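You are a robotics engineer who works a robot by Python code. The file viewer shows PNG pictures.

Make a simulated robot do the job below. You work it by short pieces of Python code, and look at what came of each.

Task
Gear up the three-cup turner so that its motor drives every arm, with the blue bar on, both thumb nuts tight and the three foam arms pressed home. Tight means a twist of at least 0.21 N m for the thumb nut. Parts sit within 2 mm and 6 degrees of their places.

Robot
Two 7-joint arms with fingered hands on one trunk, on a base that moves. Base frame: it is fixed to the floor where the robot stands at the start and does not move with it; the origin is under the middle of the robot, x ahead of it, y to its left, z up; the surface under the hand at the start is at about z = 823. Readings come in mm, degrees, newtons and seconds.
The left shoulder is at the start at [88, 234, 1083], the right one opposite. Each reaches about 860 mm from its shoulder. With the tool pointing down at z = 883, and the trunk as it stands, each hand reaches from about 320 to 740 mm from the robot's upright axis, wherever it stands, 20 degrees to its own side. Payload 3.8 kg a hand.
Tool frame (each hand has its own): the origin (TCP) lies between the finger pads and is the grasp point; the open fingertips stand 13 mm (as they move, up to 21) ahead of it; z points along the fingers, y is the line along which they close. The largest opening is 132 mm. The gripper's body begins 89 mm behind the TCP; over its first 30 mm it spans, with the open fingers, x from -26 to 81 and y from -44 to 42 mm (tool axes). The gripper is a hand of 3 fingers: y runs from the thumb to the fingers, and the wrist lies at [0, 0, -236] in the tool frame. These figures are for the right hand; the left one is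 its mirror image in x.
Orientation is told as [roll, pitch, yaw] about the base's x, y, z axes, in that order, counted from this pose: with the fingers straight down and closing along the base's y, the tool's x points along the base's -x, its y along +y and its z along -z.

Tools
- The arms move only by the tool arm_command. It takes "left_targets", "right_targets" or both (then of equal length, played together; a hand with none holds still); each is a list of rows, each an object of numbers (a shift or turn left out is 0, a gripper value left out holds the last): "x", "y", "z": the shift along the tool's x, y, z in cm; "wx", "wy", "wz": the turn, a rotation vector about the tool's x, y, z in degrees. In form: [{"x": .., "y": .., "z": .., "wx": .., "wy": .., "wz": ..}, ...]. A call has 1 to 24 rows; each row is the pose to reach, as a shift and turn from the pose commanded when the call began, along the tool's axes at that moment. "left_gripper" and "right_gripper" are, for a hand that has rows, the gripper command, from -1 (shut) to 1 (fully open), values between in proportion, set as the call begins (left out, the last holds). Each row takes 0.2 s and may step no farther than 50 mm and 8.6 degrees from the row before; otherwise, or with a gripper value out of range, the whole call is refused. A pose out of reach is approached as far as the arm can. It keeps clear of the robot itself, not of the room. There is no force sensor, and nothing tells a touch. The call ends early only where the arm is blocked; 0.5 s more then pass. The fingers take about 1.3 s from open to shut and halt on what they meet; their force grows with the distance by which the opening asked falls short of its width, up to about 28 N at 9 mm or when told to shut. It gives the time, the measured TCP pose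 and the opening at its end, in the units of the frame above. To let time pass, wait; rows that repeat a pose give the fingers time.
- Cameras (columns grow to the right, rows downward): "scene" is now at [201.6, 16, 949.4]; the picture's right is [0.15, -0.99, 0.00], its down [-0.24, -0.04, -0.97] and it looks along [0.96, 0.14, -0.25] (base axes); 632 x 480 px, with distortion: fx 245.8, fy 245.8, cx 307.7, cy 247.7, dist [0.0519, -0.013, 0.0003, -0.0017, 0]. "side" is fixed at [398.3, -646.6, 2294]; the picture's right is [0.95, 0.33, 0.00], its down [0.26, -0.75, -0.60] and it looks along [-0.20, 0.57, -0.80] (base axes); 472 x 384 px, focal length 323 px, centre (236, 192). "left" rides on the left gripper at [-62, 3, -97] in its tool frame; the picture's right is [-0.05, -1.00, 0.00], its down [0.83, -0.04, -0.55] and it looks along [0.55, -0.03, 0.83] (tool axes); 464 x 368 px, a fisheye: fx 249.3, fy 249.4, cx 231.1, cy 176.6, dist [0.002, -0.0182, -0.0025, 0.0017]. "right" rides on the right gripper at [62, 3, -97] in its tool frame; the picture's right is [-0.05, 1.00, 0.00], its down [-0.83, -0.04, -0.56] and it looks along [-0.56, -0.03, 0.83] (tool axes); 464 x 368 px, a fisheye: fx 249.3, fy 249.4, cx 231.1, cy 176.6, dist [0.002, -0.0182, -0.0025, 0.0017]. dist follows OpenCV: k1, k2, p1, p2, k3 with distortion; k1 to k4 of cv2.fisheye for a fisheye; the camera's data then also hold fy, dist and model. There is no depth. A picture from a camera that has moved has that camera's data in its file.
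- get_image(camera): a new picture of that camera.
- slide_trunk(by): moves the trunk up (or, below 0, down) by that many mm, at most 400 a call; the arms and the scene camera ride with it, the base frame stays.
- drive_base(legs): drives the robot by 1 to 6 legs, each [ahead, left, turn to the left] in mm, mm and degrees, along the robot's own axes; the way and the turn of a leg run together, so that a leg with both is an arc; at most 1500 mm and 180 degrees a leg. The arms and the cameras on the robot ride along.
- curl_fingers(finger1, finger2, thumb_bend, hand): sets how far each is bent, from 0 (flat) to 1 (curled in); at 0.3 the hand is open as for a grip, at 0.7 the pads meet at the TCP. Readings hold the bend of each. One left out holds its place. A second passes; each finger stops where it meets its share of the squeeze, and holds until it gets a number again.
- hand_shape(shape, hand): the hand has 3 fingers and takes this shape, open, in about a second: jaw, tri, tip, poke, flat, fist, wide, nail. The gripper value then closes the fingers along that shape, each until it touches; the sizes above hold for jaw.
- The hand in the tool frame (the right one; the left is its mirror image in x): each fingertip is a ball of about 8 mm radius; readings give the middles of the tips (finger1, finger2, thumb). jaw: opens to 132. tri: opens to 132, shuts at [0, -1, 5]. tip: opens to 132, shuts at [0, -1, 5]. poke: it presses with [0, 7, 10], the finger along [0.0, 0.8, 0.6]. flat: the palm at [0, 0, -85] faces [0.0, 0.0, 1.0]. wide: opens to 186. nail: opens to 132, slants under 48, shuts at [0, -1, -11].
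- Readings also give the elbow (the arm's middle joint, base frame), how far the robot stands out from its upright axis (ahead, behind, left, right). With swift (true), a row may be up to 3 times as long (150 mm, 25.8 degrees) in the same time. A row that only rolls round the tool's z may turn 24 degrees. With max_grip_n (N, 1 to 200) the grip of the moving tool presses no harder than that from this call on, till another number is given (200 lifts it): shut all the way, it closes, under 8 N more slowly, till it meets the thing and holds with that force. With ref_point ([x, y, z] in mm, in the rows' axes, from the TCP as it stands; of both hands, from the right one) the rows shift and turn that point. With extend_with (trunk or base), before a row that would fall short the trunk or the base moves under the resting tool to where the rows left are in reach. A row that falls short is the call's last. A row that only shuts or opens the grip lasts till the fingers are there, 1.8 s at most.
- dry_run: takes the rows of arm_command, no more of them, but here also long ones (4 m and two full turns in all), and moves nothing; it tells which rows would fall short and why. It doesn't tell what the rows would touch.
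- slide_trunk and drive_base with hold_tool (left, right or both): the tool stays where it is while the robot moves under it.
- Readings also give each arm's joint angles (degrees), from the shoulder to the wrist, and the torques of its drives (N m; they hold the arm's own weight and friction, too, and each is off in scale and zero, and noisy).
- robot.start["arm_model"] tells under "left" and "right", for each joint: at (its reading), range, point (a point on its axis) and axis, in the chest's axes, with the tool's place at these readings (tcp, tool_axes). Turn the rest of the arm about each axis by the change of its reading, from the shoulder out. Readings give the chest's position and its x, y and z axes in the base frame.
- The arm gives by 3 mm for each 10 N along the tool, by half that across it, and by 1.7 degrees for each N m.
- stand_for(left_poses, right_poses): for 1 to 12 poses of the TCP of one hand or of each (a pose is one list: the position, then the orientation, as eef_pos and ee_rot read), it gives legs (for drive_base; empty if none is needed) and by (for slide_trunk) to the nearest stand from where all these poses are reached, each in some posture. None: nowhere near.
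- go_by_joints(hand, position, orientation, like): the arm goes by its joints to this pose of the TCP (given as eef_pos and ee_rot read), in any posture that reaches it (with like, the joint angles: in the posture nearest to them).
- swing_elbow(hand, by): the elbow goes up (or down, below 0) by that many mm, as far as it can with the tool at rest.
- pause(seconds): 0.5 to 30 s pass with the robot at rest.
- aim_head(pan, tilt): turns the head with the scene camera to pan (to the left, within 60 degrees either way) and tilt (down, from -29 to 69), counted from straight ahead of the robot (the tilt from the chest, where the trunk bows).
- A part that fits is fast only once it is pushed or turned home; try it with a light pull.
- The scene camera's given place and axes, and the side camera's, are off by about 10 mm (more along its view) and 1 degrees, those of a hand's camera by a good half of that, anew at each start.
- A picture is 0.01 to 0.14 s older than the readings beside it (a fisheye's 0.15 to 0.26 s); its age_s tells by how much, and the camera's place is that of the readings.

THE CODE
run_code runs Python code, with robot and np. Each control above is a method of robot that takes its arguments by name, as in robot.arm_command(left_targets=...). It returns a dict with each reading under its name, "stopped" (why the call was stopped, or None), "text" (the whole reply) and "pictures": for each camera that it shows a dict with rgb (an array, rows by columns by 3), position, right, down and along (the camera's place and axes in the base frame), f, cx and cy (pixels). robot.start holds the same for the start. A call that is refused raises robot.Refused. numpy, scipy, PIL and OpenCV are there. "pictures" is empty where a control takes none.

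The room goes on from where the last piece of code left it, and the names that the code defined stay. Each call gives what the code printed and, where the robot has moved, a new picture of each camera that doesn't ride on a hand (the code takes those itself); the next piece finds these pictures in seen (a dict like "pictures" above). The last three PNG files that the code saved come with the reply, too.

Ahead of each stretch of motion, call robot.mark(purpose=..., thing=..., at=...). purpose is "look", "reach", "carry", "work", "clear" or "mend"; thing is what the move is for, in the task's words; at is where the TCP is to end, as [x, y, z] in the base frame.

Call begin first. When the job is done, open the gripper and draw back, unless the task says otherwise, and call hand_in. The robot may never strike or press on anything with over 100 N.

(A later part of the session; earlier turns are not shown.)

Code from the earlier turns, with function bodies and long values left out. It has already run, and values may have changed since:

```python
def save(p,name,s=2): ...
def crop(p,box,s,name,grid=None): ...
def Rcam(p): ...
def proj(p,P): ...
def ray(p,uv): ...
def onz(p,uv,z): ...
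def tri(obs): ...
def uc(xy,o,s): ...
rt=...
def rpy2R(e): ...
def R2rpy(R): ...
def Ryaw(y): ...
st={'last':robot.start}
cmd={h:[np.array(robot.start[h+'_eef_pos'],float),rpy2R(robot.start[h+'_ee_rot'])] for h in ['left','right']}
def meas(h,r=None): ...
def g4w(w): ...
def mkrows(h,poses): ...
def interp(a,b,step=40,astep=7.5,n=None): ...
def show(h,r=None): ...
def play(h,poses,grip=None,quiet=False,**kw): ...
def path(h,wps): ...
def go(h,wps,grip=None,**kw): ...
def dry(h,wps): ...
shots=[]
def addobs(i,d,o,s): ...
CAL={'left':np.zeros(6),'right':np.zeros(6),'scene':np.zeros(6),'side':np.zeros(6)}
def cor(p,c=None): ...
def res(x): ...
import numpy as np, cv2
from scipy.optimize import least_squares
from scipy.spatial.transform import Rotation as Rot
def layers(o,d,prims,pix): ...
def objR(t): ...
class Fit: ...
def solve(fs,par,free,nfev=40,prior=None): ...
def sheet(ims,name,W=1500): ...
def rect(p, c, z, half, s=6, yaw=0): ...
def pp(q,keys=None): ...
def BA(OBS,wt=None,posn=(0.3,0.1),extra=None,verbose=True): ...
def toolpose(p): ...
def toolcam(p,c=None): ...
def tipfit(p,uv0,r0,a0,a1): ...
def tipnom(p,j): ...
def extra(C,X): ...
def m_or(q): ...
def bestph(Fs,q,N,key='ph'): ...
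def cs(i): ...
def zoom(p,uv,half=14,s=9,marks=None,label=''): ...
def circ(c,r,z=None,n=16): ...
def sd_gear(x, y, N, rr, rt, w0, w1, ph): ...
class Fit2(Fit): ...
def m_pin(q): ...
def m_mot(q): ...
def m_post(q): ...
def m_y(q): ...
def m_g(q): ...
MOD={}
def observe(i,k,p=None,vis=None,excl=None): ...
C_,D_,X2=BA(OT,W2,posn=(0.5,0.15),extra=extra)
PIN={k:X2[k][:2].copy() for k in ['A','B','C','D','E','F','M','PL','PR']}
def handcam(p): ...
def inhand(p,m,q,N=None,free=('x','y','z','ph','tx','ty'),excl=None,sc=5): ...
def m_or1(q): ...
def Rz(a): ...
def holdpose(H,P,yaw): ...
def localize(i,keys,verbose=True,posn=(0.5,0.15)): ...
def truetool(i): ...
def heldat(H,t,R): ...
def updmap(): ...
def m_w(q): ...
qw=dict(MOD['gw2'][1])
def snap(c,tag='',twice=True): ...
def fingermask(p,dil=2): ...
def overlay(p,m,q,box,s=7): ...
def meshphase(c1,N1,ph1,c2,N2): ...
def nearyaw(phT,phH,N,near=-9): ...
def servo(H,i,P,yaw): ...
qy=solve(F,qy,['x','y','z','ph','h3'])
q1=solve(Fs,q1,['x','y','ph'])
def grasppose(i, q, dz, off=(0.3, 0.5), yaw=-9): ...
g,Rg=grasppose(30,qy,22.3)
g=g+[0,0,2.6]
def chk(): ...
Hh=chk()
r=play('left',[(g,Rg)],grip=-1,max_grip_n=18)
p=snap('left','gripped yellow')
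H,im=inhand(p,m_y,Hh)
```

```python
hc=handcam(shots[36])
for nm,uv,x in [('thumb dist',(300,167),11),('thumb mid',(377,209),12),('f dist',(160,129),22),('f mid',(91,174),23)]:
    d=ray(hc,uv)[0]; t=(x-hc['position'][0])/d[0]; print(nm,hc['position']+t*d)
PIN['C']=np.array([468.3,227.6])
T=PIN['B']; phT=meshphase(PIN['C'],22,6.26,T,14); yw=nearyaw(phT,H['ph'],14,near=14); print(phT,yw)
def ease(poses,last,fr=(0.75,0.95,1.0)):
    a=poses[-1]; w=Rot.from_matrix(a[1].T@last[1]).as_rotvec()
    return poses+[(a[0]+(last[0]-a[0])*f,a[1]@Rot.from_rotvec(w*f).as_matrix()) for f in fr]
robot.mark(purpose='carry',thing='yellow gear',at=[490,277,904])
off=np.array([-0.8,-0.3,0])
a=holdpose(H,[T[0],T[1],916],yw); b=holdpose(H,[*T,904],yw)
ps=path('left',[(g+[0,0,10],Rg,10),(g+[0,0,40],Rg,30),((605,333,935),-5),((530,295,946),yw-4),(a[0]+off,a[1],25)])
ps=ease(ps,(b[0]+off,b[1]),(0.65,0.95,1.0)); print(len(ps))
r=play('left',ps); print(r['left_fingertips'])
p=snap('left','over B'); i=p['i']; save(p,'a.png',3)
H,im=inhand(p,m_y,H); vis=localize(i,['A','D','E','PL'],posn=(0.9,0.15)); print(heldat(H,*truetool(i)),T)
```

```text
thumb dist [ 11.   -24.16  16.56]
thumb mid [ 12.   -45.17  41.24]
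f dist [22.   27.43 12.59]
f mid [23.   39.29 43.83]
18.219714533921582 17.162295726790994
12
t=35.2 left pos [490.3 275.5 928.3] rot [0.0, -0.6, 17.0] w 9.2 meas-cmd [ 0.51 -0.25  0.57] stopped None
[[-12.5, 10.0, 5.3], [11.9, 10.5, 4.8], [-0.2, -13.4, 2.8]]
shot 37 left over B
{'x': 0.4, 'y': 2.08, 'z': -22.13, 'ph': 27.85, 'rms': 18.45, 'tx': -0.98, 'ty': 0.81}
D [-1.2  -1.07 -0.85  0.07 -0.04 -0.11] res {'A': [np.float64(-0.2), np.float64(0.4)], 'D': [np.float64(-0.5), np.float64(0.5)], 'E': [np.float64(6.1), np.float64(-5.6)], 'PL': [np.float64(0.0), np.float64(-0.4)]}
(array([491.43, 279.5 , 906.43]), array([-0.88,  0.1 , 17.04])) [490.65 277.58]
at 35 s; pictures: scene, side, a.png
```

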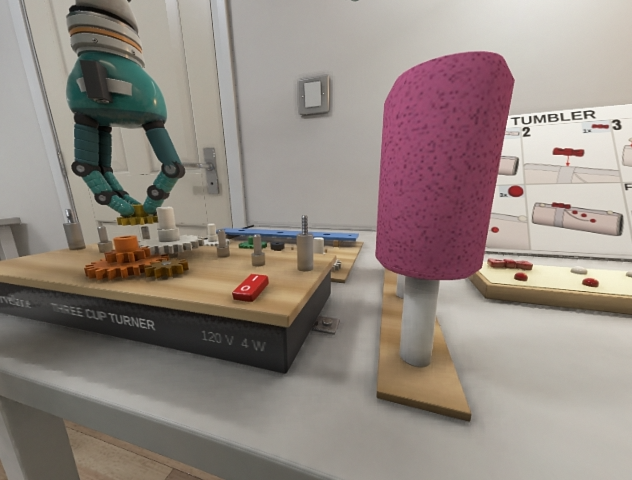

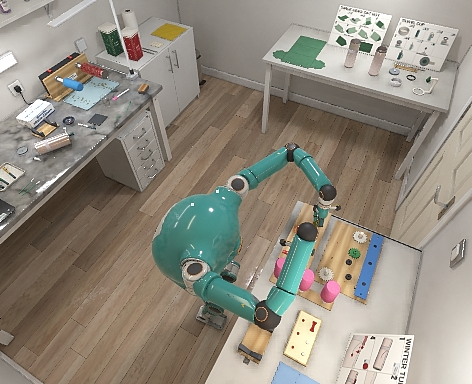

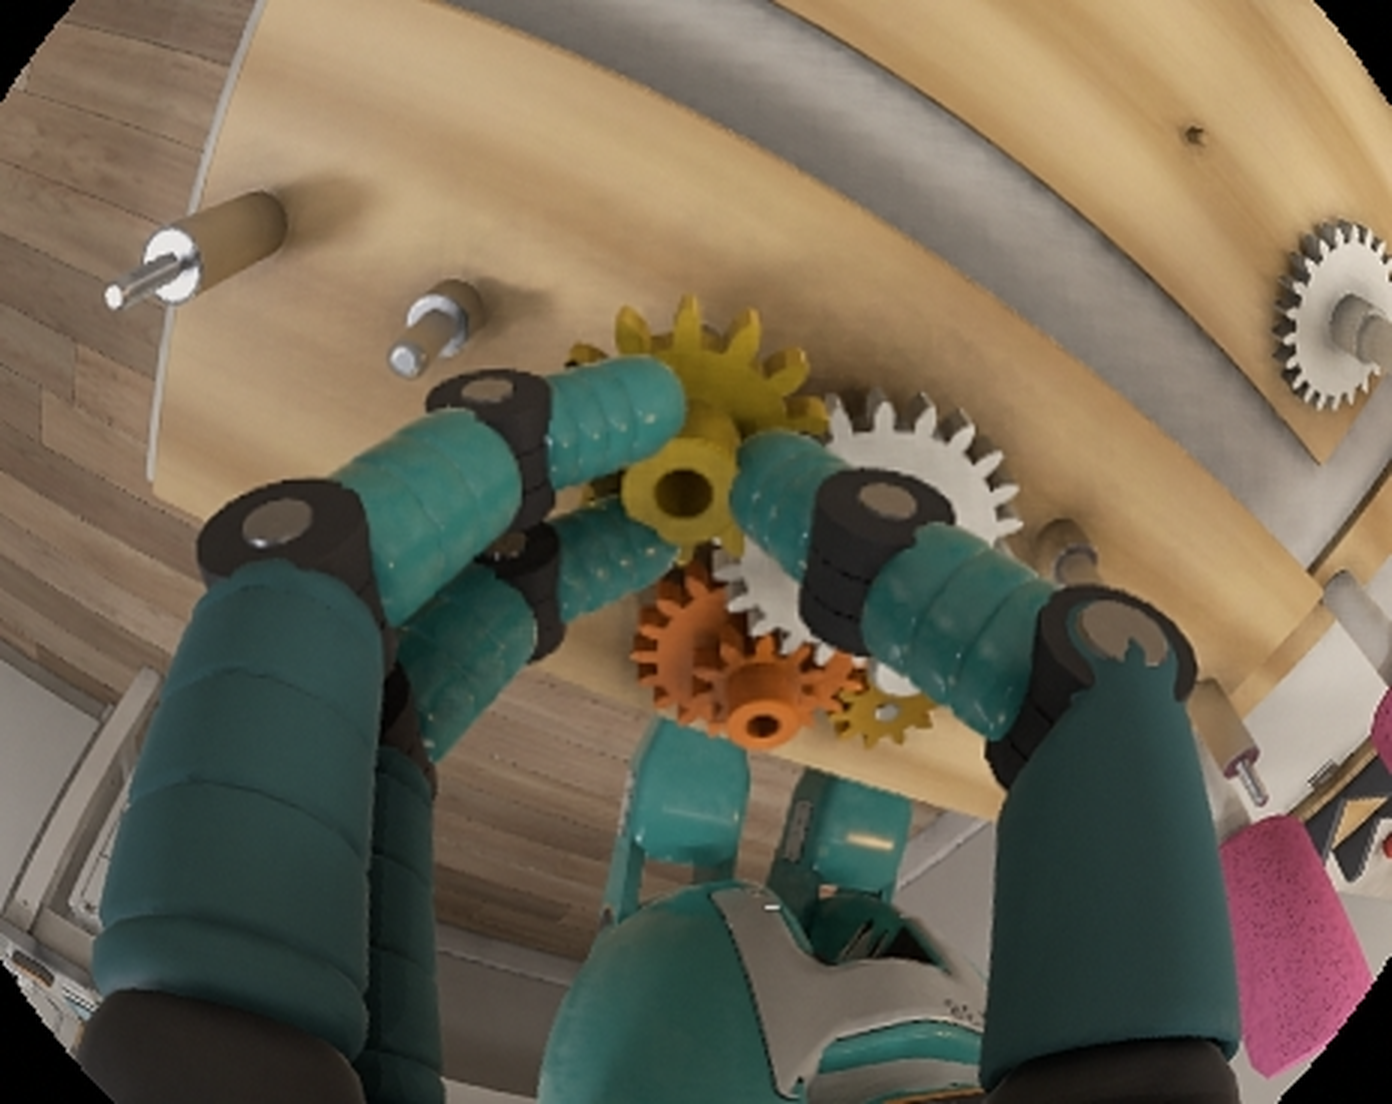

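```python
def colmask(p,kind):
    im=p['rgb'].astype(int); R_,G_,B_=im[...,0],im[...,1],im[...,2]
    if kind=='y': m=(G_-B_>55)&(R_-G_<32)&(B_<0.45*G_)
    if kind=='g': m=(G_-R_>20)&(G_-B_>20)
    if kind=='w': m=(im.min(2)>140)&(im.max(2)-im.min(2)<32)
    if kind=='o': m=(R_-G_>50)&(B_<0.4*R_)
    m=cv2.morphologyEx(m.astype(np.uint8),cv2.MORPH_OPEN,np.ones((2,2),np.uint8))
    return cv2.dilate(m,np.ones((5,5),np.uint8))>0
def heldpoly(p,m,H):
    hc=handcam(p); Ro=objR((H.get('tx',0),H.get('ty',0))); P=np.array([H['x'],H['y'],H['z']]); pts=[]
    for q in m(H):
        r=q[5] if q[0]=='gear' else q[3]
        for z in q[1:3]: pts.append(circ([0,0,z],r+1,n=30))
    return cv2.convexHull(proj(hc,P+np.vstack(pts)@Ro.T).astype(np.float32))[:,0]
def localize(i,keys,verbose=True,posn=(1.0,0.15),excl=None):
    p=shots[i]; D=np.zeros(6); D_.pop(i,None)
    for it in range(2):
        pc=cor(p,CAL[p['cam']]+D); ob=[];vis=[]
        for k in keys:
            try: uv,d=observe(i,k,pc,vis,excl)
            except Exception as e: print('skip',k); continue
            m,q,dz=MOD[k]; ob.append((k,uv,np.array([q['x'],q['y'],q['z']+dz]),0.35))
        def f(D):
            pc=cor(p,CAL[p['cam']]+D)
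            return np.concatenate([(proj(pc,X)[0]-uv)/w for k,uv,X,w in ob]+[D/np.repeat(posn,3)])
        s=least_squares(f,D,loss='soft_l1',f_scale=1.5); D=s.x
    D_[i]=D
    if verbose: print('D',D,'res',{o[0]:[round(float(v),1) for v in s.fun[2*n:2*n+2]*o[3]] for n,o in enumerate(ob)})
    return vis
MOD['gC'][1].update(x=468.3,y=227.6,z=880.3); MOD['gF'][1].update(x=420.35,y=235.1,z=870.3)
ex=[heldpoly(shots[37],m_y,H)]
vis=localize(37,['A','PL','gC','gF'],excl=ex); print(heldat(H,*truetool(37)),T)
q=MOD['gC'][1]; F=Fit2(cs(37),m_w,q,excl=ex); q=solve(F,q,['x','y','ph']); pp(q,['x','y','ph','rms'])
sheet([cv2.resize(v,None,fx=1.5,fy=1.5) for v in vis]+[im],'a.png',1700)
```

```text
D [-1.33 -0.72 -0.85 -0.   -0.11  0.23] res {'A': [-0.1, -0.0], 'PL': [0.0, -0.3], 'gC': [-0.2, 0.2], 'gF': [0.1, 0.0]}
(array([490.95, 279.52, 906.69]), array([-1.01,  0.16, 16.71])) [490.65 277.58]
{'x': 468.52, 'y': 227.62, 'ph': 6.09, 'rms': 23.99}
at 35 s; pictures: a.png
```

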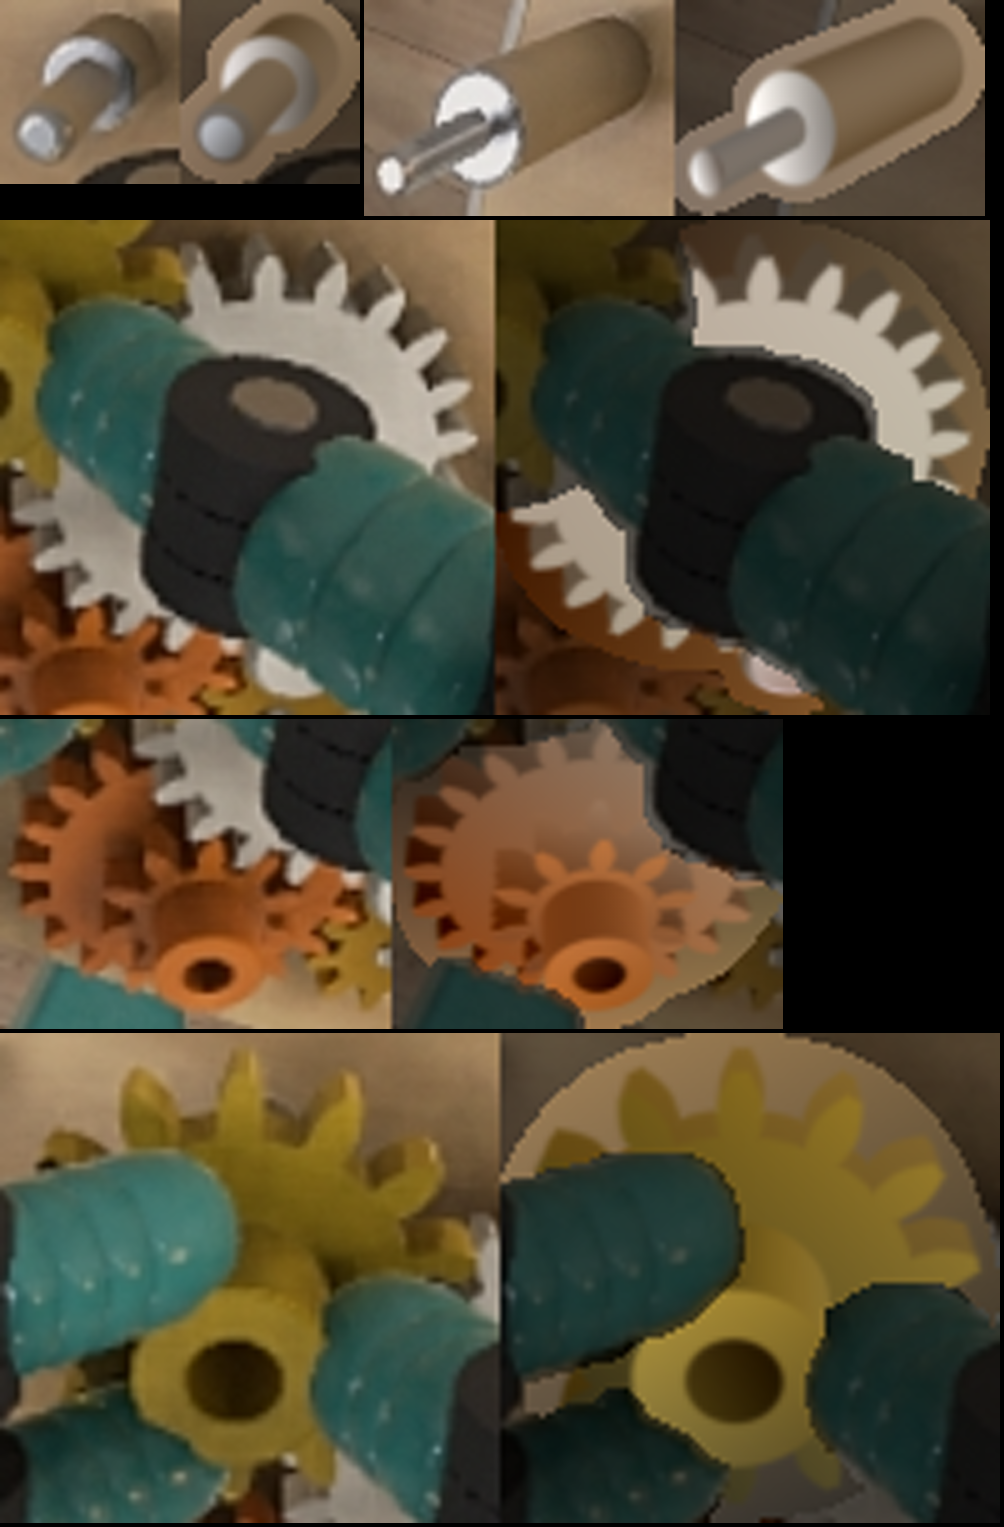

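```python
phT=meshphase(PIN['C'],22,6.15,T,14); yw=nearyaw(phT,H['ph'],14,near=14); print(phT,yw)
poses=[servo(H,37,[491.0,277.5,z],yw) for z in (904,901,897,893,891)]
r=play('left',poses); print(r['left_joint torques'],r['left_fingertips'])
p=snap('left','on B'); i=p['i']; save(p,'a.png',2)
H,im=inhand(p,m_y,H); vis=localize(i,['A','PL','gC','gF'],excl=ex); print(heldat(H,*truetool(i)),T)
crop(snap('scene'),(80,170,210,290),8,'b.png')
```

```text
18.392571676778722 16.25790310810681
t=36.5 left pos [489.6 272.3 912.6] rot [0.9, -0.7, 16.5] w 9.2 meas-cmd [-0.27 -1.04  0.6 ] stopped None
[12.02, 5.62, 5.77, -1.1, -0.05, -0.11, 0.03] [[-12.5, 10.0, 5.3], [11.9, 10.5, 4.8], [-0.2, -13.4, 2.8]]
shot 38 left on B
{'x': 0.41, 'y': 1.96, 'z': -22.16, 'ph': 28.03, 'rms': 15.55, 'tx': -1.36, 'ty': 0.71}
D [-0.18 -0.94 -0.13 -0.01 -0.01  0.27] res {'A': [-0.1, 0.0], 'PL': [0.1, -0.3], 'gC': [-0.2, 0.2], 'gF': [0.2, -0.0]}
(array([491.42, 276.84, 891.16]), array([-0.59, -0.02, 16.21])) [490.65 277.58]
shot 39 scene
at 37 s; pictures: scene, side, a.png, b.png
```

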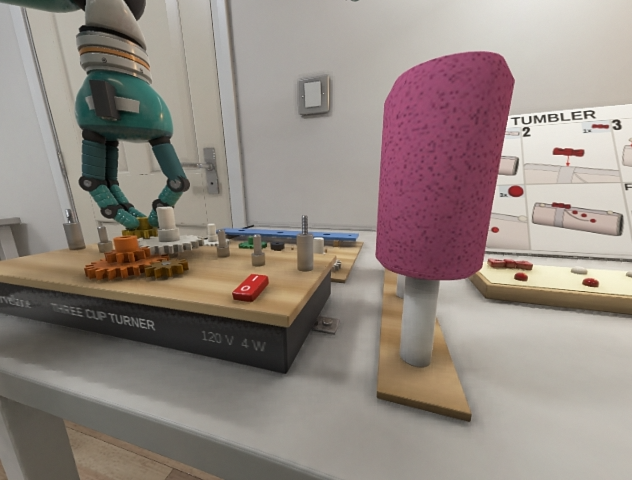

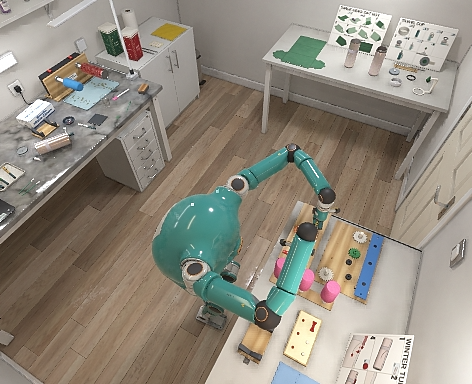

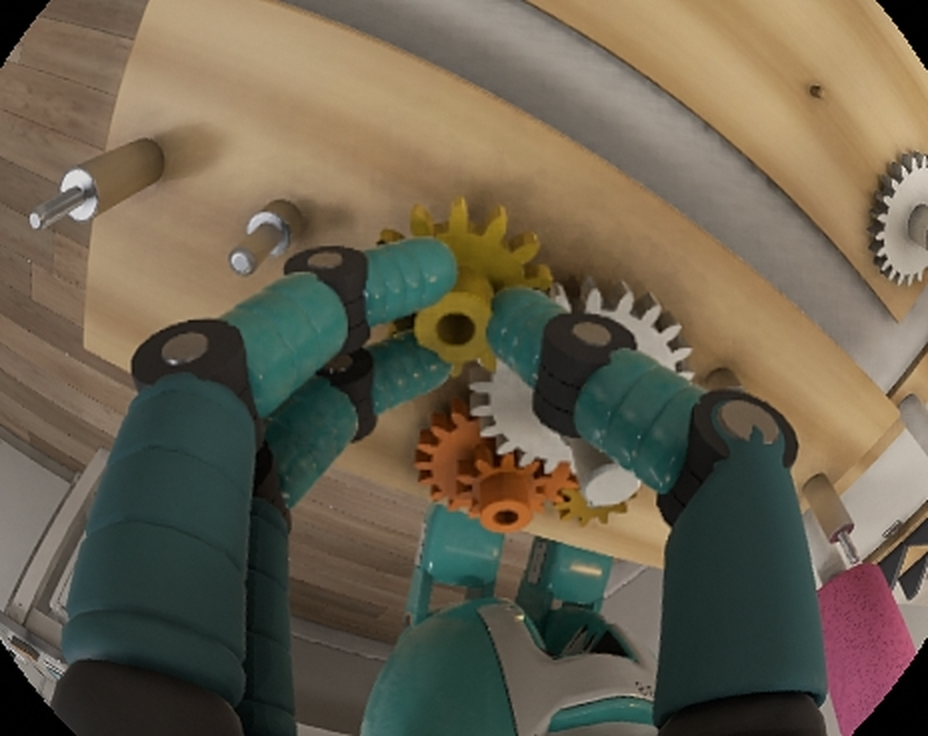

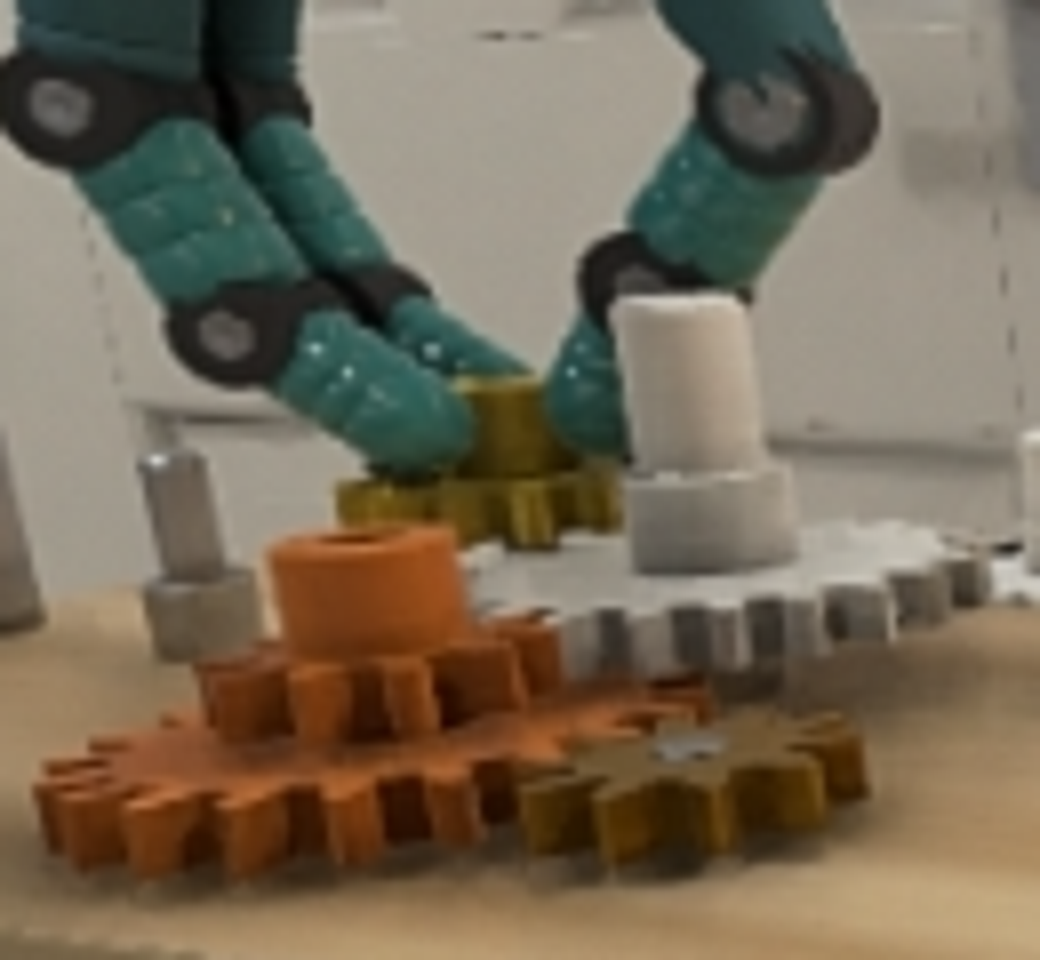

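```python
c1,Rc=cmd['left']; c1=c1+[0,0.4,0]
r=play('left',[(c1+[0,0,-4],Rc),(c1+[0,0,-8],Rc),(c1+[0,0,-11],Rc),(c1+[0,0,-11.5],Rc)]); print(r['left_joint torques'])
p=snap('left','seated B'); i=p['i']; save(p,'a.png',2)
H,im=inhand(p,m_y,H); vis=localize(i,['A','PL','gC','gF'],excl=ex); print(heldat(H,*truetool(i)),T)
```

```text
t=37.5 left pos [490.8 273.9 903.5] rot [0.8, -0.8, 16.4] w 9.2 meas-cmd [0.93 0.16 3.  ] stopped None
[9.28, 4.46, 3.98, -0.58, -0.13, -0.25, 0.09]
shot 40 left seated B
{'x': 0.15, 'y': 2.2, 'z': -22.36, 'ph': 27.57, 'rms': 21.54, 'tx': -0.69, 'ty': 1.4}
D [-1.58 -0.7  -0.23 -0.03 -0.06  0.27] res {'A': [-0.2, 0.1], 'PL': [0.1, -0.3], 'gC': [-0.2, 0.2], 'gF': [0.1, -0.0]}
(array([490.95, 277.27, 880.59]), array([-0.  ,  0.67, 16.25])) [490.65 277.58]
at 38 s; pictures: scene, side, a.png
```

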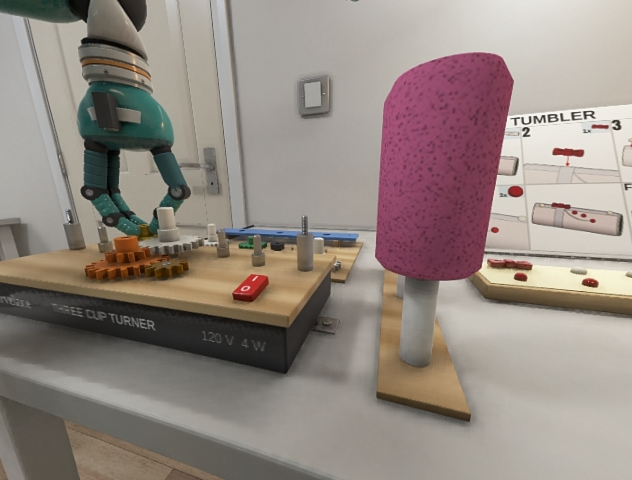

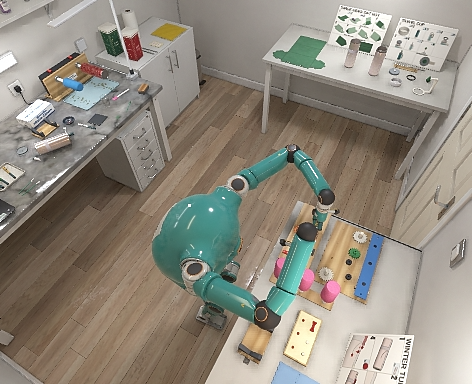

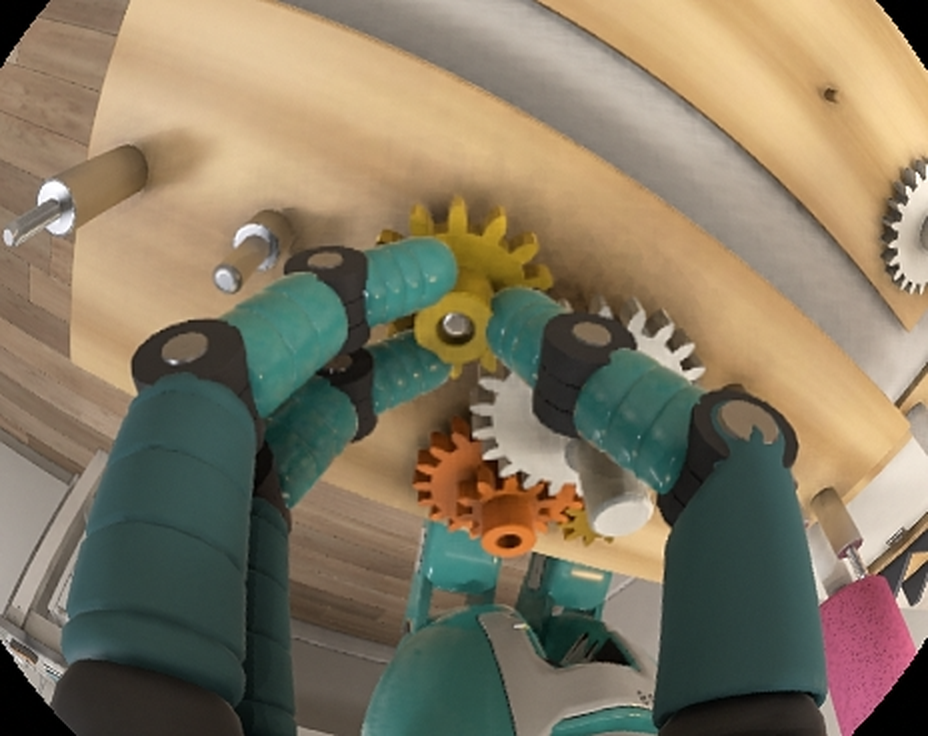

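```python
robot.mark(purpose='clear',thing='yellow gear',at=[500,280,950])
c1,Rc=cmd['left']
r=play('left',[(c1+[0,0,2],Rc),(c1+[0,0,3.5],Rc),(c1+[0,0,6],Rc),(c1+[0,0,16],Rc),(c1+[2,1,36],Ryaw(15)),(c1+[8,4,52],Ryaw(11)),(c1+[10,5,55],Ryaw(10))],grip=g4w(30)); print(r['left_fingertips'])
p=snap('left','after B'); save(p,'a.png',2); iB=p['i']
# side and scene cameras by known points
def pnp(p,pairs,prior=(10,1.0),w=0.5):
    def f(c): return np.r_[np.concatenate([(proj(cor(p,c),X)[0]-uv)/w for X,uv in pairs]),c/np.repeat(prior,3)]
    s=least_squares(f,np.zeros(6),loss='soft_l1',f_scale=2); print(s.x,np.round(s.fun[:-6]*w,1)); return s.x
sdp=[([630,345.3,834],(750,352)),([717.3,321.6,832],(900,426)),([615.6,255.7,832],(703,472)),([701.7,222.3,832],(850,572)),([601,161.2,834],(646,612)),([586.2,66.4,832],(592,758)),([492.4,383.5,902],(545,160)),([554.5,395,866],(643,208)),([351,56.7,866],(82,808)),([591.1,393.5,823],(693,268))]
CAL['side']=pnp(shots[3],[(np.array(X,float),np.array(uc(uv,(260,190),9))) for X,uv in sdp])
S3=cor(shots[3])
for k in ['n1','n2','hL','h1','h2','h3','hR']:
    if k in rt: print(k,*tri([(S3,uc(sd_[k],(260,190),9)),(cs(1),uc(rt[k],(240,0),5))])) if False else None
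sd_={'n1':(800,648),'n2':(796,782),'hL':(1060,430),'h1':(1037,506),'h2':(990,661),'h3':(935,846),'hR':(908,937)}
for k in sd_:
    print(k,onz(S3,uc(sd_[k],(260,190),9),850 if k[0]=='h' else 836)[0],tri([(S3,uc(sd_[k],(260,190),9)),(cs(1),uc(rt[k],(240,0),5))]) if k in rt else '')
```

```text
t=39.3 left pos [501.3 278.5 956. ] rot [0.2, 0.0, 9.9] w 31.9 meas-cmd [ 1.43 -0.24  0.5 ] stopped None
[[-12.1, 22.4, 4.4], [12.0, 23.6, 4.8], [-0.5, -24.2, 4.0]]
shot 41 left after B
[ 9.28 -1.03 20.24 -0.2  -0.43  0.56] [ -0.1  -0.7   0.   -0.1  -0.3   0.2   0.1  -0.2   0.2   0.1  -0.3   0.8  -0.2   0.4  -0.1   0.3   7.7 -20.9  -0.5   0.2]
n1 [680.44 165.64 836.  ] (array([680.14, 163.07, 836.06]), [2.2, 2.2])
n2 [687.93  89.54 836.  ] (array([686.61,  85.61, 839.3 ]), [2.1, 2.1])
hL [796.9  334.83 850.  ] 
h1 [788.69 282.81 850.  ] 
h2 [772.74 182.09 850.  ] (array([773.64, 182.49, 845.74]), [1.8, 1.8])
h3 [755.59  70.66 850.  ] (array([755.65,  69.72, 846.78]), [2.3, 2.3])
hR [747.66  18.98 850.  ] (array([747.18,  17.51, 848.12]), [2.2, 2.2])
at 39 s; pictures: scene, side, a.png
```

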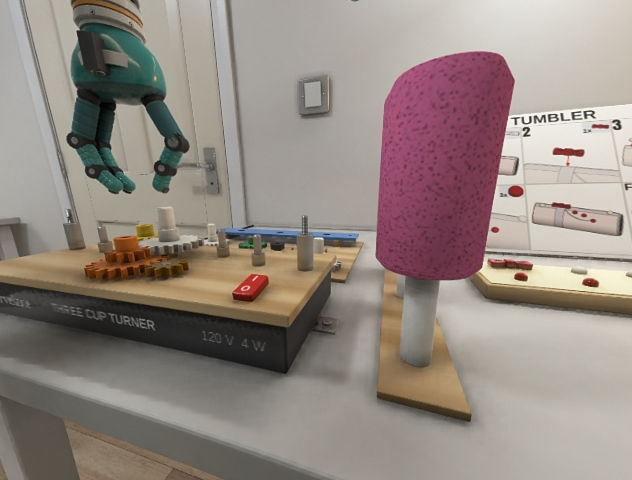

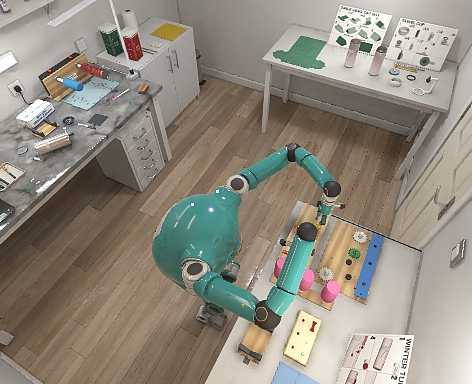

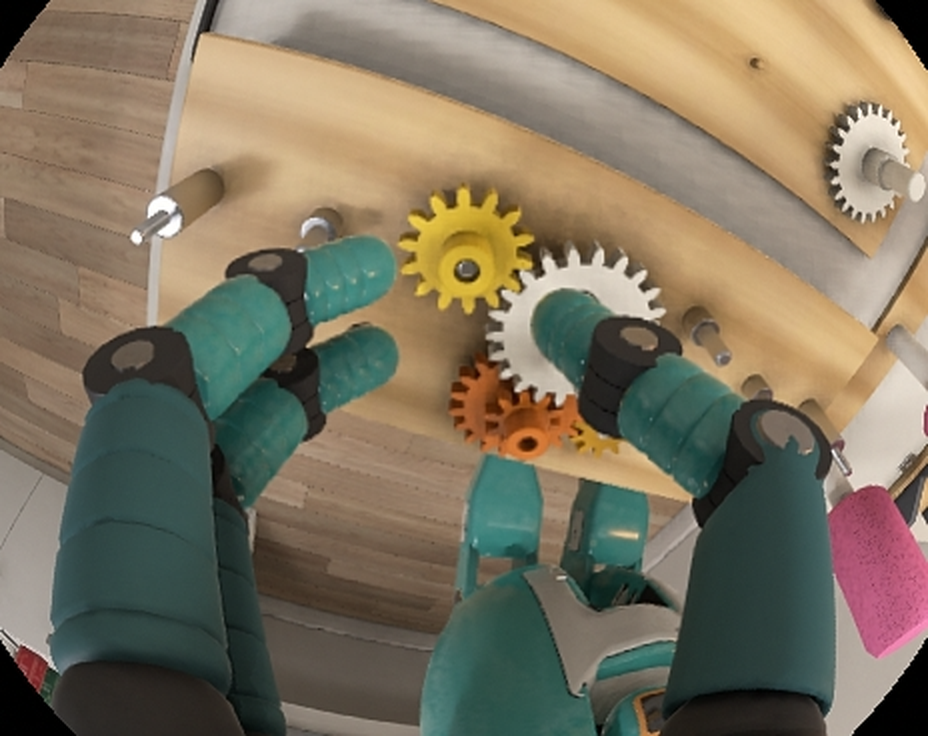

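```python
qB={**qy,'x':490.9,'y':277.4,'z':880.4,'ph':18.1}; MOD['gB']=(m_y,qB,10)
vis=localize(iB,['PL','gC','gF','D','gB'])
F=Fit2(cs(iB),m_y,qB); qB=solve(F,qB,['x','y','z','ph']); pp(qB); MOD['gB'][1]['ph']=qB['ph']
q=MOD['gC'][1]; F=Fit2(cs(iB),m_w,q); q=solve(F,q,['x','y','ph']); pp(q,['x','y','ph','rms']); MOD['gC'][1]['ph']=q['ph']
def sf(h,poses):
    r=robot.stand_for(**{h+'_poses':poses}); print(h,poses[0],'->',r['text'])
sf('left',[[717,321,847,0,0,-9],[717,321,930,0,0,-9]])
sf('left',[[702,222,847,0,0,-9],[702,222,930,0,0,-9]])
sf('left',[[773,177,850,0,0,81],[773,177,940,0,0,81]])
sf('left',[[773,177,850,0,0,-99],[773,177,940,0,0,-99]])
sf('left',[[688,87,840,0,0,-9],[688,87,900,0,0,-9]])
sf('right',[[688,87,840,0,0,-9],[688,87,900,0,0,-9]])
sf('right',[[755,70,850,0,0,81],[755,70,940,0,0,81]])
for P in [(717,321,847),(702,222,847),(680,164,842),(688,87,842)]:
    dry('left',[((P[0],P[1],920),-9),(P,-9)])
for k in ['chest position','chest axes','trunk travel left (down, up)','stands out']: print(k,st['last'][k])
```

```text
D [-0.08 -0.48  0.6  -0.01 -0.01  0.09] res {'PL': [0.2, -0.5], 'gC': [0.0, 0.3], 'gF': [0.1, 0.1], 'D': [0.0, -0.4], 'gB': [-0.3, 0.4]}
{'x': 491.04, 'y': 277.36, 'z': 880.52, 'ph': 15.34, 'h3': 22.44, 'rh': 8.93, 'blur': 0.38, 'rms': 28.44}
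{'x': 468.54, 'y': 227.7, 'ph': 6.24, 'rms': 33.07}
left [717, 321, 847, 0, 0, -9] -> legs: [[150.0, 75.0, 0.0]]
by: 0.0
left [702, 222, 847, 0, 0, -9] -> legs: [[150.0, 75.0, 0.0]]
by: 0.0
left [773, 177, 850, 0, 0, 81] -> legs: [[150.0, 75.0, 0.0], [0.0, 0.0, -15.0]]
by: 0.0
left [773, 177, 850, 0, 0, -99] -> legs: [[150.0, 75.0, 0.0], [0.0, 0.0, -15.0]]
by: 0.0
left [688, 87, 840, 0, 0, -9] -> legs: [[150.0, -75.0, 0.0]]
by: 0.0
right [688, 87, 840, 0, 0, -9] -> legs: [[150.0, 150.0, 0.0]]
by: 0.0
right [755, 70, 850, 0, 0, 81] -> legs: [[150.0, 150.0, 0.0], [0.0, 0.0, 15.0]]
by: 0.0
left hand would fall short: row 1, 2 (row 1: the arm is stretched; short by 18.0 mm and 1.0 degrees; no clear posture reaches the last pose from here; it does with the base 100.0 mm ahead and 0.0 to the left; it does with the tool turned by [-2.0, -15.0, 0.0] degrees about the base axes; with extend_with the robot looks for a place from which the rows are in reach)
left fingertips at the last pose, as now bent (base frame): [[734.0, 342.0, 843.0], [710.0, 346.0, 843.0], [714.0, 297.0, 844.0]]
every row is in reach
left fingertips at the last pose, as now bent (base frame): [[719.0, 243.0, 843.0], [695.0, 247.0, 843.0], [699.0, 198.0, 844.0]]
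every row is in reach
left fingertips at the last pose, as now bent (base frame): [[697.0, 185.0, 837.0], [673.0, 189.0, 837.0], [678.0, 140.0, 838.0]]
every row is in reach
left fingertips at the last pose, as now bent (base frame): [[705.0, 108.0, 837.0], [681.0, 112.0, 837.0], [686.0, 63.0, 838.0]]
chest position [40.3, -0.3, 1074.8]
chest axes [[0.8935, 0.0, -0.4491], [0.0, 1.0, 0.0], [0.4491, 0.0, 0.8935]]
trunk travel left (down, up) [-375.0, 107.0]
stands out [587.0, 280.0, 550.0, 384.0]
at 39 s; pictures: scene, side
```

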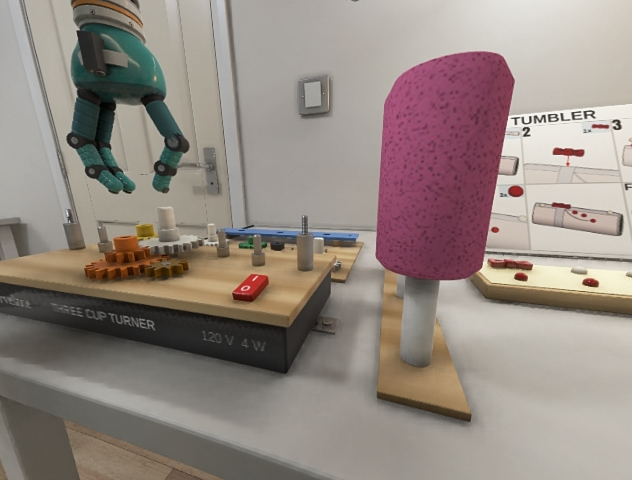

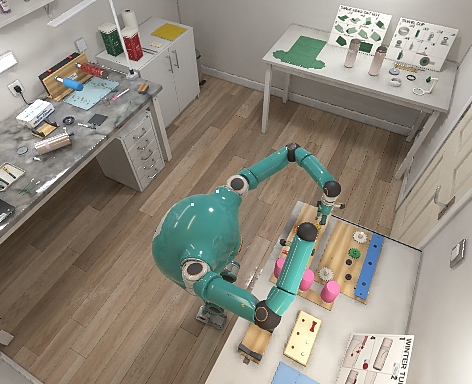

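```python
for nm,uv,zs in [('torso front',(719,690),(1000,1050,1100,1150)),('torso front2',(712,620),(1000,1100,1200)),('face',(724,745),(930,960,1000)),('knee',(715,805),(300,450,600)),('table edge',(800,790),(817,)),('table edge',(893,603),(817,)),('table edge',(618,1150),(817,))]:
    print(nm,[onz(S3,uc(uv,(0,0),3),z)[0].round(0) for z in zs])
AM=robot.start['arm_model']
def fk(h,q):
    m=AM[h]; R=np.eye(3); t=np.zeros(3); pts=[]
    for a,pt,ax,qq in zip(m['at'],m['point'],m['axis'],q):
        Rj=Rot.from_rotvec(np.radians(qq-a)*np.array(ax)/np.linalg.norm(ax)).as_matrix(); pt=np.array(pt)
        pts.append(R@pt+t); t=t+R@(pt-Rj@pt); R=R@Rj
    return R@np.array(m['tcp'])+t,R@np.array(m['tool_axes']).T,pts
def chest(r=None):
    r=r or st['last']; return np.array(r['chest position']),np.array(r['chest axes']).T
cp,cR=chest(); p_,R_,_=fk('left',st['last']['left_joint angles']); print(cp+cR@p_,R2rpy(cR@R_),meas('left')[0],st['last']['left_joint angles'])
def ik(h,P,R,q0,ch):
    cp,cR=ch; lo,hi=np.array(AM[h]['range']).T; q0=np.clip(q0,lo+.1,hi-.1)
    def f(q):
        p,Rr,_=fk(h,q); return np.r_[cp+cR@p-P,Rot.from_matrix((cR@Rr).T@R).as_rotvec(degrees=True)*5,(q-q0)*0.02]
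    s=least_squares(f,q0,bounds=(lo,hi)); return s.x,np.linalg.norm(s.fun[:6]),cp+cR@fk(h,s.x)[2][3]
def moved(ch,dx,dy,a): return Rz(a)@ch[0]+[dx,dy,0],Rz(a)@ch[1]
np.set_printoptions(precision=1)
for stand in [(40,60,-15),(30,50,-20),(60,40,-10)]:
    ch=moved(chest(),*stand); print(stand)
    for nm,P,y in [('w1',(717,321,930),-9),('bar',(773,177,940),81),('bar',(773,177,850),81),('barm',(773,177,850),-99),('barC',(467,223,935),81),('barCm',(467,223,935),-99),('A',(484,331,904),-9),('A hi',(484,331,960),-9),('E',(450,114,904),-9),('PL',(492,383,915),-9),('PR',(442,62,915),-9),('foamC',(468,228,1090),-9),('foamA',(484,331,1090),-9)]:
        q,e,el=ik('left',np.array(P),Ryaw(y),np.array(st['last']['left_joint angles'])+[0,0,0,0,0,0,y-10],ch); print('  ',nm,q,round(e,1))
np.set_printoptions(precision=2)
```

```text
torso front [array([ 160.,   76., 1000.]), array([ 169.,   48., 1050.]), array([ 179.,   21., 1100.]), array([ 188.,   -7., 1150.])]
torso front2 [array([ 108.,  195., 1000.]), array([ 131.,  130., 1100.]), array([ 154.,   65., 1200.])]
face [array([185.,  25., 930.]), array([190.,  10., 960.]), array([ 196.,   -9., 1000.])]
knee [array([110., 189., 300.]), array([132., 126., 450.]), array([154.,  64., 600.])]
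table edge [array([309.,  43., 817.])]
table edge [array([371., 454., 817.])]
table edge [array([ 220., -520.,  817.])]
[499.97 277.84 956.34] [ 0.14 -0.04  9.89] [501.3 278.5 956. ] [110.0, 81.6, -65.4, 103.7, -77.2, 98.1, -30.8]
(40, 60, -15)
   w1 [106.6  79.8 -69.4  69.9 -83.2  96.5 -68.4] 0.0
   bar [117.2  52.4 -73.7  40.7 -87.1  98.4  20.8] 0.0
   bar [108.4  52.4 -74.   45.5 -87.7  89.7  23.1] 0.0
   barm [ 108.4   52.5  -74.    45.5  -87.7   89.7 -156.9] 0.0
   barC [108.4  96.9 -64.8 133.6 -71.2  90.1  69.5] 0.0
   barCm [ 108.4   96.9  -64.8  133.6  -71.2   90.1 -110.5] 0.0
   A [103.4 115.7 -74.3 130.8 -74.4  81.6 -44.5] 0.0
   A hi [108.9 115.8 -68.7 127.5 -68.   91.3 -45.1] 0.0
   E [110.5  73.2 -67.5 131.3 -78.3  90.2  -0.1] 0.0
   PL [104.9 121.9 -77.7 125.5 -73.   82.7 -56.2] 0.0
   PR [115.1  63.1 -68.9 126.2 -77.6  91.4   5.7] 0.0
   foamC [126.9  92.6 -57.7 117.4 -55.3 112.2 -20.8] 0.0
   foamA [123.8 108.3 -59.9 113.4 -58.9 115.  -41.8] 0.0
(30, 50, -20)
   w1 [103.5  88.  -69.3  71.3 -81.3  95.2 -70.3] 0.0
   bar [114.1  62.2 -72.6  47.1 -86.6  98.5  22. ] 0.0
   bar [105.   62.  -72.9  51.3 -86.8  89.2  23.9] 0.0
   barm [ 105.    62.   -72.9   51.3  -86.8   89.2 -156.1] 0.0
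   barC [107.5 107.7 -66.7 135.5 -69.9  88.   65.3] 0.0
   barCm [ 107.5  107.7  -66.7  135.5  -69.9   88.  -114.7] 0.0
   A [104.9 125.1 -79.4 131.  -73.9  80.3 -49.3] 0.0
   A hi [110.1 125.3 -73.  127.8 -67.8  90.7 -49.8] 0.0
   E [108.   83.2 -66.7 134.8 -77.1  88.7  -1.7] 0.0
   PL [106.8 130.4 -82.7 125.  -73.   82.3 -60.8] 0.0
   PR [112.7  72.3 -67.7 130.3 -76.6  90.8   5.4] 0.0
   foamC [124.2 101.5 -55.7 118.8 -54.5 113.6 -23. ] 0.0
   foamA [113.7 117.6 -52.2 113.1 -58.3 115.  -46.3] 0.0
(60, 40, -10)
   w1 [108.1  75.9 -69.5  70.2 -83.8  96.8 -69.1] 0.0
   bar [118.   49.2 -73.7  42.7 -86.9  98.4  21. ] 0.0
   bar [109.5  49.2 -74.3  47.2 -88.   89.7  23.2] 0.0
   barm [ 109.5   49.2  -74.3   47.2  -88.    89.7 -156.8] 0.0
   barC [109.   93.7 -64.3 134.2 -71.3  90.6  68.4] 0.0
   barCm [ 109.    93.7  -64.3  134.2  -71.3   90.6 -111.6] 0.0
   A [103.1 112.2 -72.6 130.7 -74.7  82.4 -45.9] 0.0
   A hi [108.7 112.4 -67.4 127.5 -68.2  91.7 -46.5] 0.0
   E [111.6  70.  -67.6 132.4 -78.2  90.3  -0.6] 0.0
   PL [104.3 118.3 -75.7 125.2 -73.2  83.2 -57.6] 0.0
   PR [116.3  59.8 -69.  127.6 -77.4  91.1   5.5] 0.0
   foamC [127.8  89.9 -57.8 117.9 -54.8 111.6 -22.5] 0.0
   foamA [120.8 105.  -56.  113.2 -58.8 115.  -43.4] 0.0
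at 39 s; pictures: none, as the robot has not moved
```

```python
robot.mark(purpose='reach',thing='white gear',at=[717,321,847])
r=robot.drive_base(legs=[[62,44,-11]]); st['last']=r; print(r['text'])
```

```text
time_s: 41.0
left_eef_pos: [608.6, 214.5, 956.3]
left_ee_rot: [0.2, -0.1, -1.1]
left_width: 31.9
left_shape: jaw
left_bend: [0.61, 0.61, 0.6]
left_fingertips: [[-12.1, 22.4, 4.4], [12.0, 23.6, 4.8], [-0.5, -24.2, 4.0]]
left_joint angles: [110.0, 81.6, -65.4, 103.8, -77.2, 98.1, -30.7]
left_joint torques: [12.37, 5.67, 5.75, -1.37, -0.04, -0.09, 0.06]
left_elbow: [435.1, 457.7, 1144.2]
right_eef_pos: [482.3, -98.2, 1095.6]
right_ee_rot: [0.1, 0.0, -11.2]
right_width: 131.7
right_shape: jaw
right_bend: [0.3, 0.3, 0.3]
right_fingertips: [[11.6, 73.7, 5.3], [-12.0, 74.3, 5.6], [-0.1, -74.7, 3.8]]
right_joint angles: [129.2, 48.1, -54.2, 94.9, 111.9, -114.9, -6.0]
right_joint torques: [14.86, 3.92, 5.34, -0.48, -0.27, 0.02, 0.04]
right_elbow: [380.9, -344.4, 1195.2]
trunk travel left (down, up): [-376.0, 106.0]
robot x, y, heading: [68.6, 35.4, -11.0]
stands out: [587.0, 280.0, 550.0, 384.0]
chest position: [104.9, 30.4, 1074.7]
chest axes: [[0.8773, -0.17, -0.4488], [0.1903, 0.9817, 0.0001], [0.4405, -0.0855, 0.8936]]
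head pan, tilt: [8.5, 14.3]
at 41 s; pictures: scene, side
```

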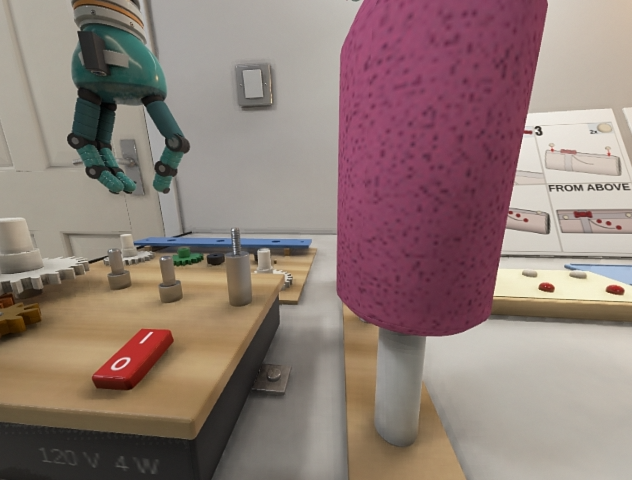

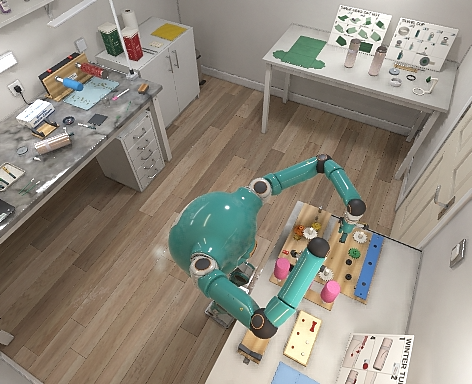

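```python
for h in cmd:
    p_,R_=cmd[h]; cmd[h]=[Rz(-11.1)@(p_-[0.7,0,0])+[68.6,35.4,0],Rz(-11.1)@R_]; show(h)
p=snap('left','after drive'); i=p['i']; save(p,'a.png',2)
vis=localize(i,['gw3','gC','gB','gF','D','A','PL'],posn=(3,0.4)); print(truetool(i)[0],R2rpy(truetool(i)[1]),toolpose(p)[0],R2rpy(toolpose(p)[1]))
sheet(vis,'b.png')
```

```text
t=41.0 left pos [608.6 214.5 956.3] rot [0.2, -0.1, -1.1] w 31.9 meas-cmd [-3.5   1.67  0.8 ] stopped None
t=41.0 right pos [ 482.3  -98.2 1095.6] rot [0.1, 0.0, -11.2] w 131.7 meas-cmd [-3.64  1.27 -0.7 ] stopped None
shot 42 left after drive
code10:65: RuntimeWarning: Mean of empty slice.
  s.uu=(s.u-s.u.mean())/(s.u.std()+1e-9); s.vv=(s.v-s.v.mean())/(s.v.std()+1e-9)
numpy/_core/_methods.py:144: RuntimeWarning: invalid value encountered in scalar divide
  ret = ret.dtype.type(ret / rcount)
numpy/_core/_methods.py:222: RuntimeWarning: Degrees of freedom <= 0 for slice
  ret = _var(a, axis=axis, dtype=dtype, out=out, ddof=ddof,
numpy/_core/_methods.py:180: RuntimeWarning: invalid value encountered in divide
  arrmean = um.true_divide(arrmean, div, out=arrmean,
numpy/_core/_methods.py:214: RuntimeWarning: invalid value encountered in scalar divide
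  ret = ret.dtype.type(ret / rcount)
skip A
skip PL
skip A
skip PL
D [-0.07 -1.39 -1.32  0.07 -0.13  0.07] res {'gw3': [0.0, 0.0], 'gC': [0.0, 0.2], 'gB': [0.0, -0.0], 'gF': [-0.1, 0.0], 'D': [0.1, -0.2]}
[610.21 216.18 956.04] [ 0.32 -0.16 -1.12] [608.22 215.8  955.78] [ 0.25 -0.1  -0.99]
at 41 s; pictures: a.png, b.png
```

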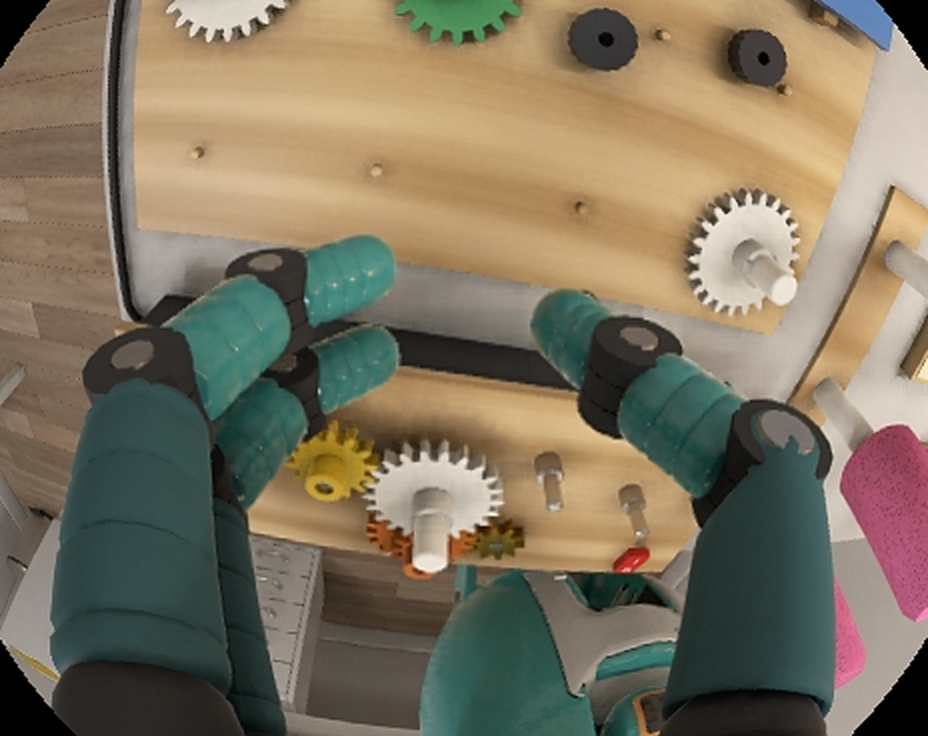

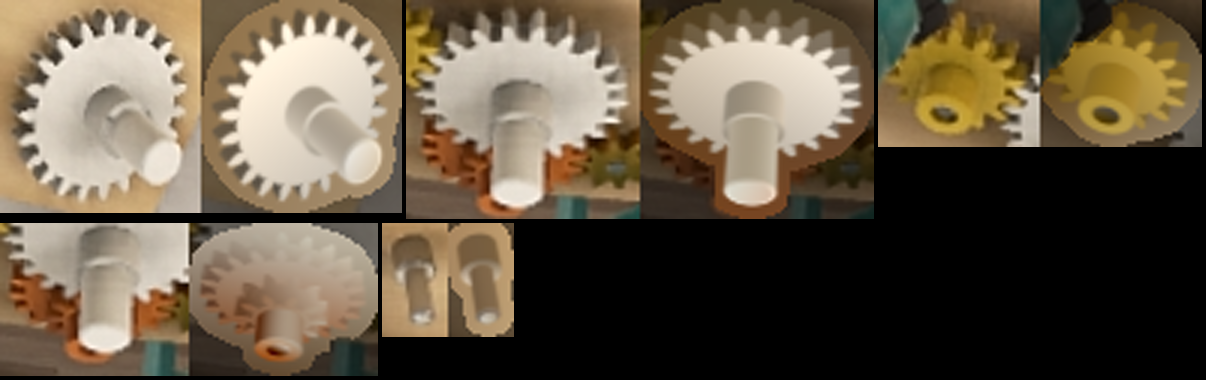

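```python
import warnings; warnings.filterwarnings('ignore')
cmd['left']=[np.array([608.4,215.4,955.8]),Ryaw(-1.1)]
cmd['right']=[np.array([482.3,-98.2,1096.0]),Ryaw(-11.2)]
ps=path('left',[((680,290,940),-7,42),((716,321,912),-9,35)]); ps=ease(ps,(np.array([716.5,321,893]),Ryaw(-9)),(0.7,0.96,1.0))
r=play('left',ps,grip=g4w(36))
p=snap('left','above w1'); i=p['i']; save(p,'a.png',3)
Hh,im=inhand(p,m_w,{**qw,'x':0,'y':0,'z':-69,'ph':24.7},free=('x','y','z','ph')); sheet([im],'b.png')
```

```text
t=43.0 left pos [717.1 321.6 893.6] rot [0.0, -0.2, -9.0] w 37.4 meas-cmd [0.6 0.6 0.6] stopped None
shot 43 left above w1
{'x': -0.69, 'y': -2.35, 'z': -68.14, 'ph': 24.86, 'rms': 16.65}
at 43 s; pictures: scene, side, a.png, b.png
```

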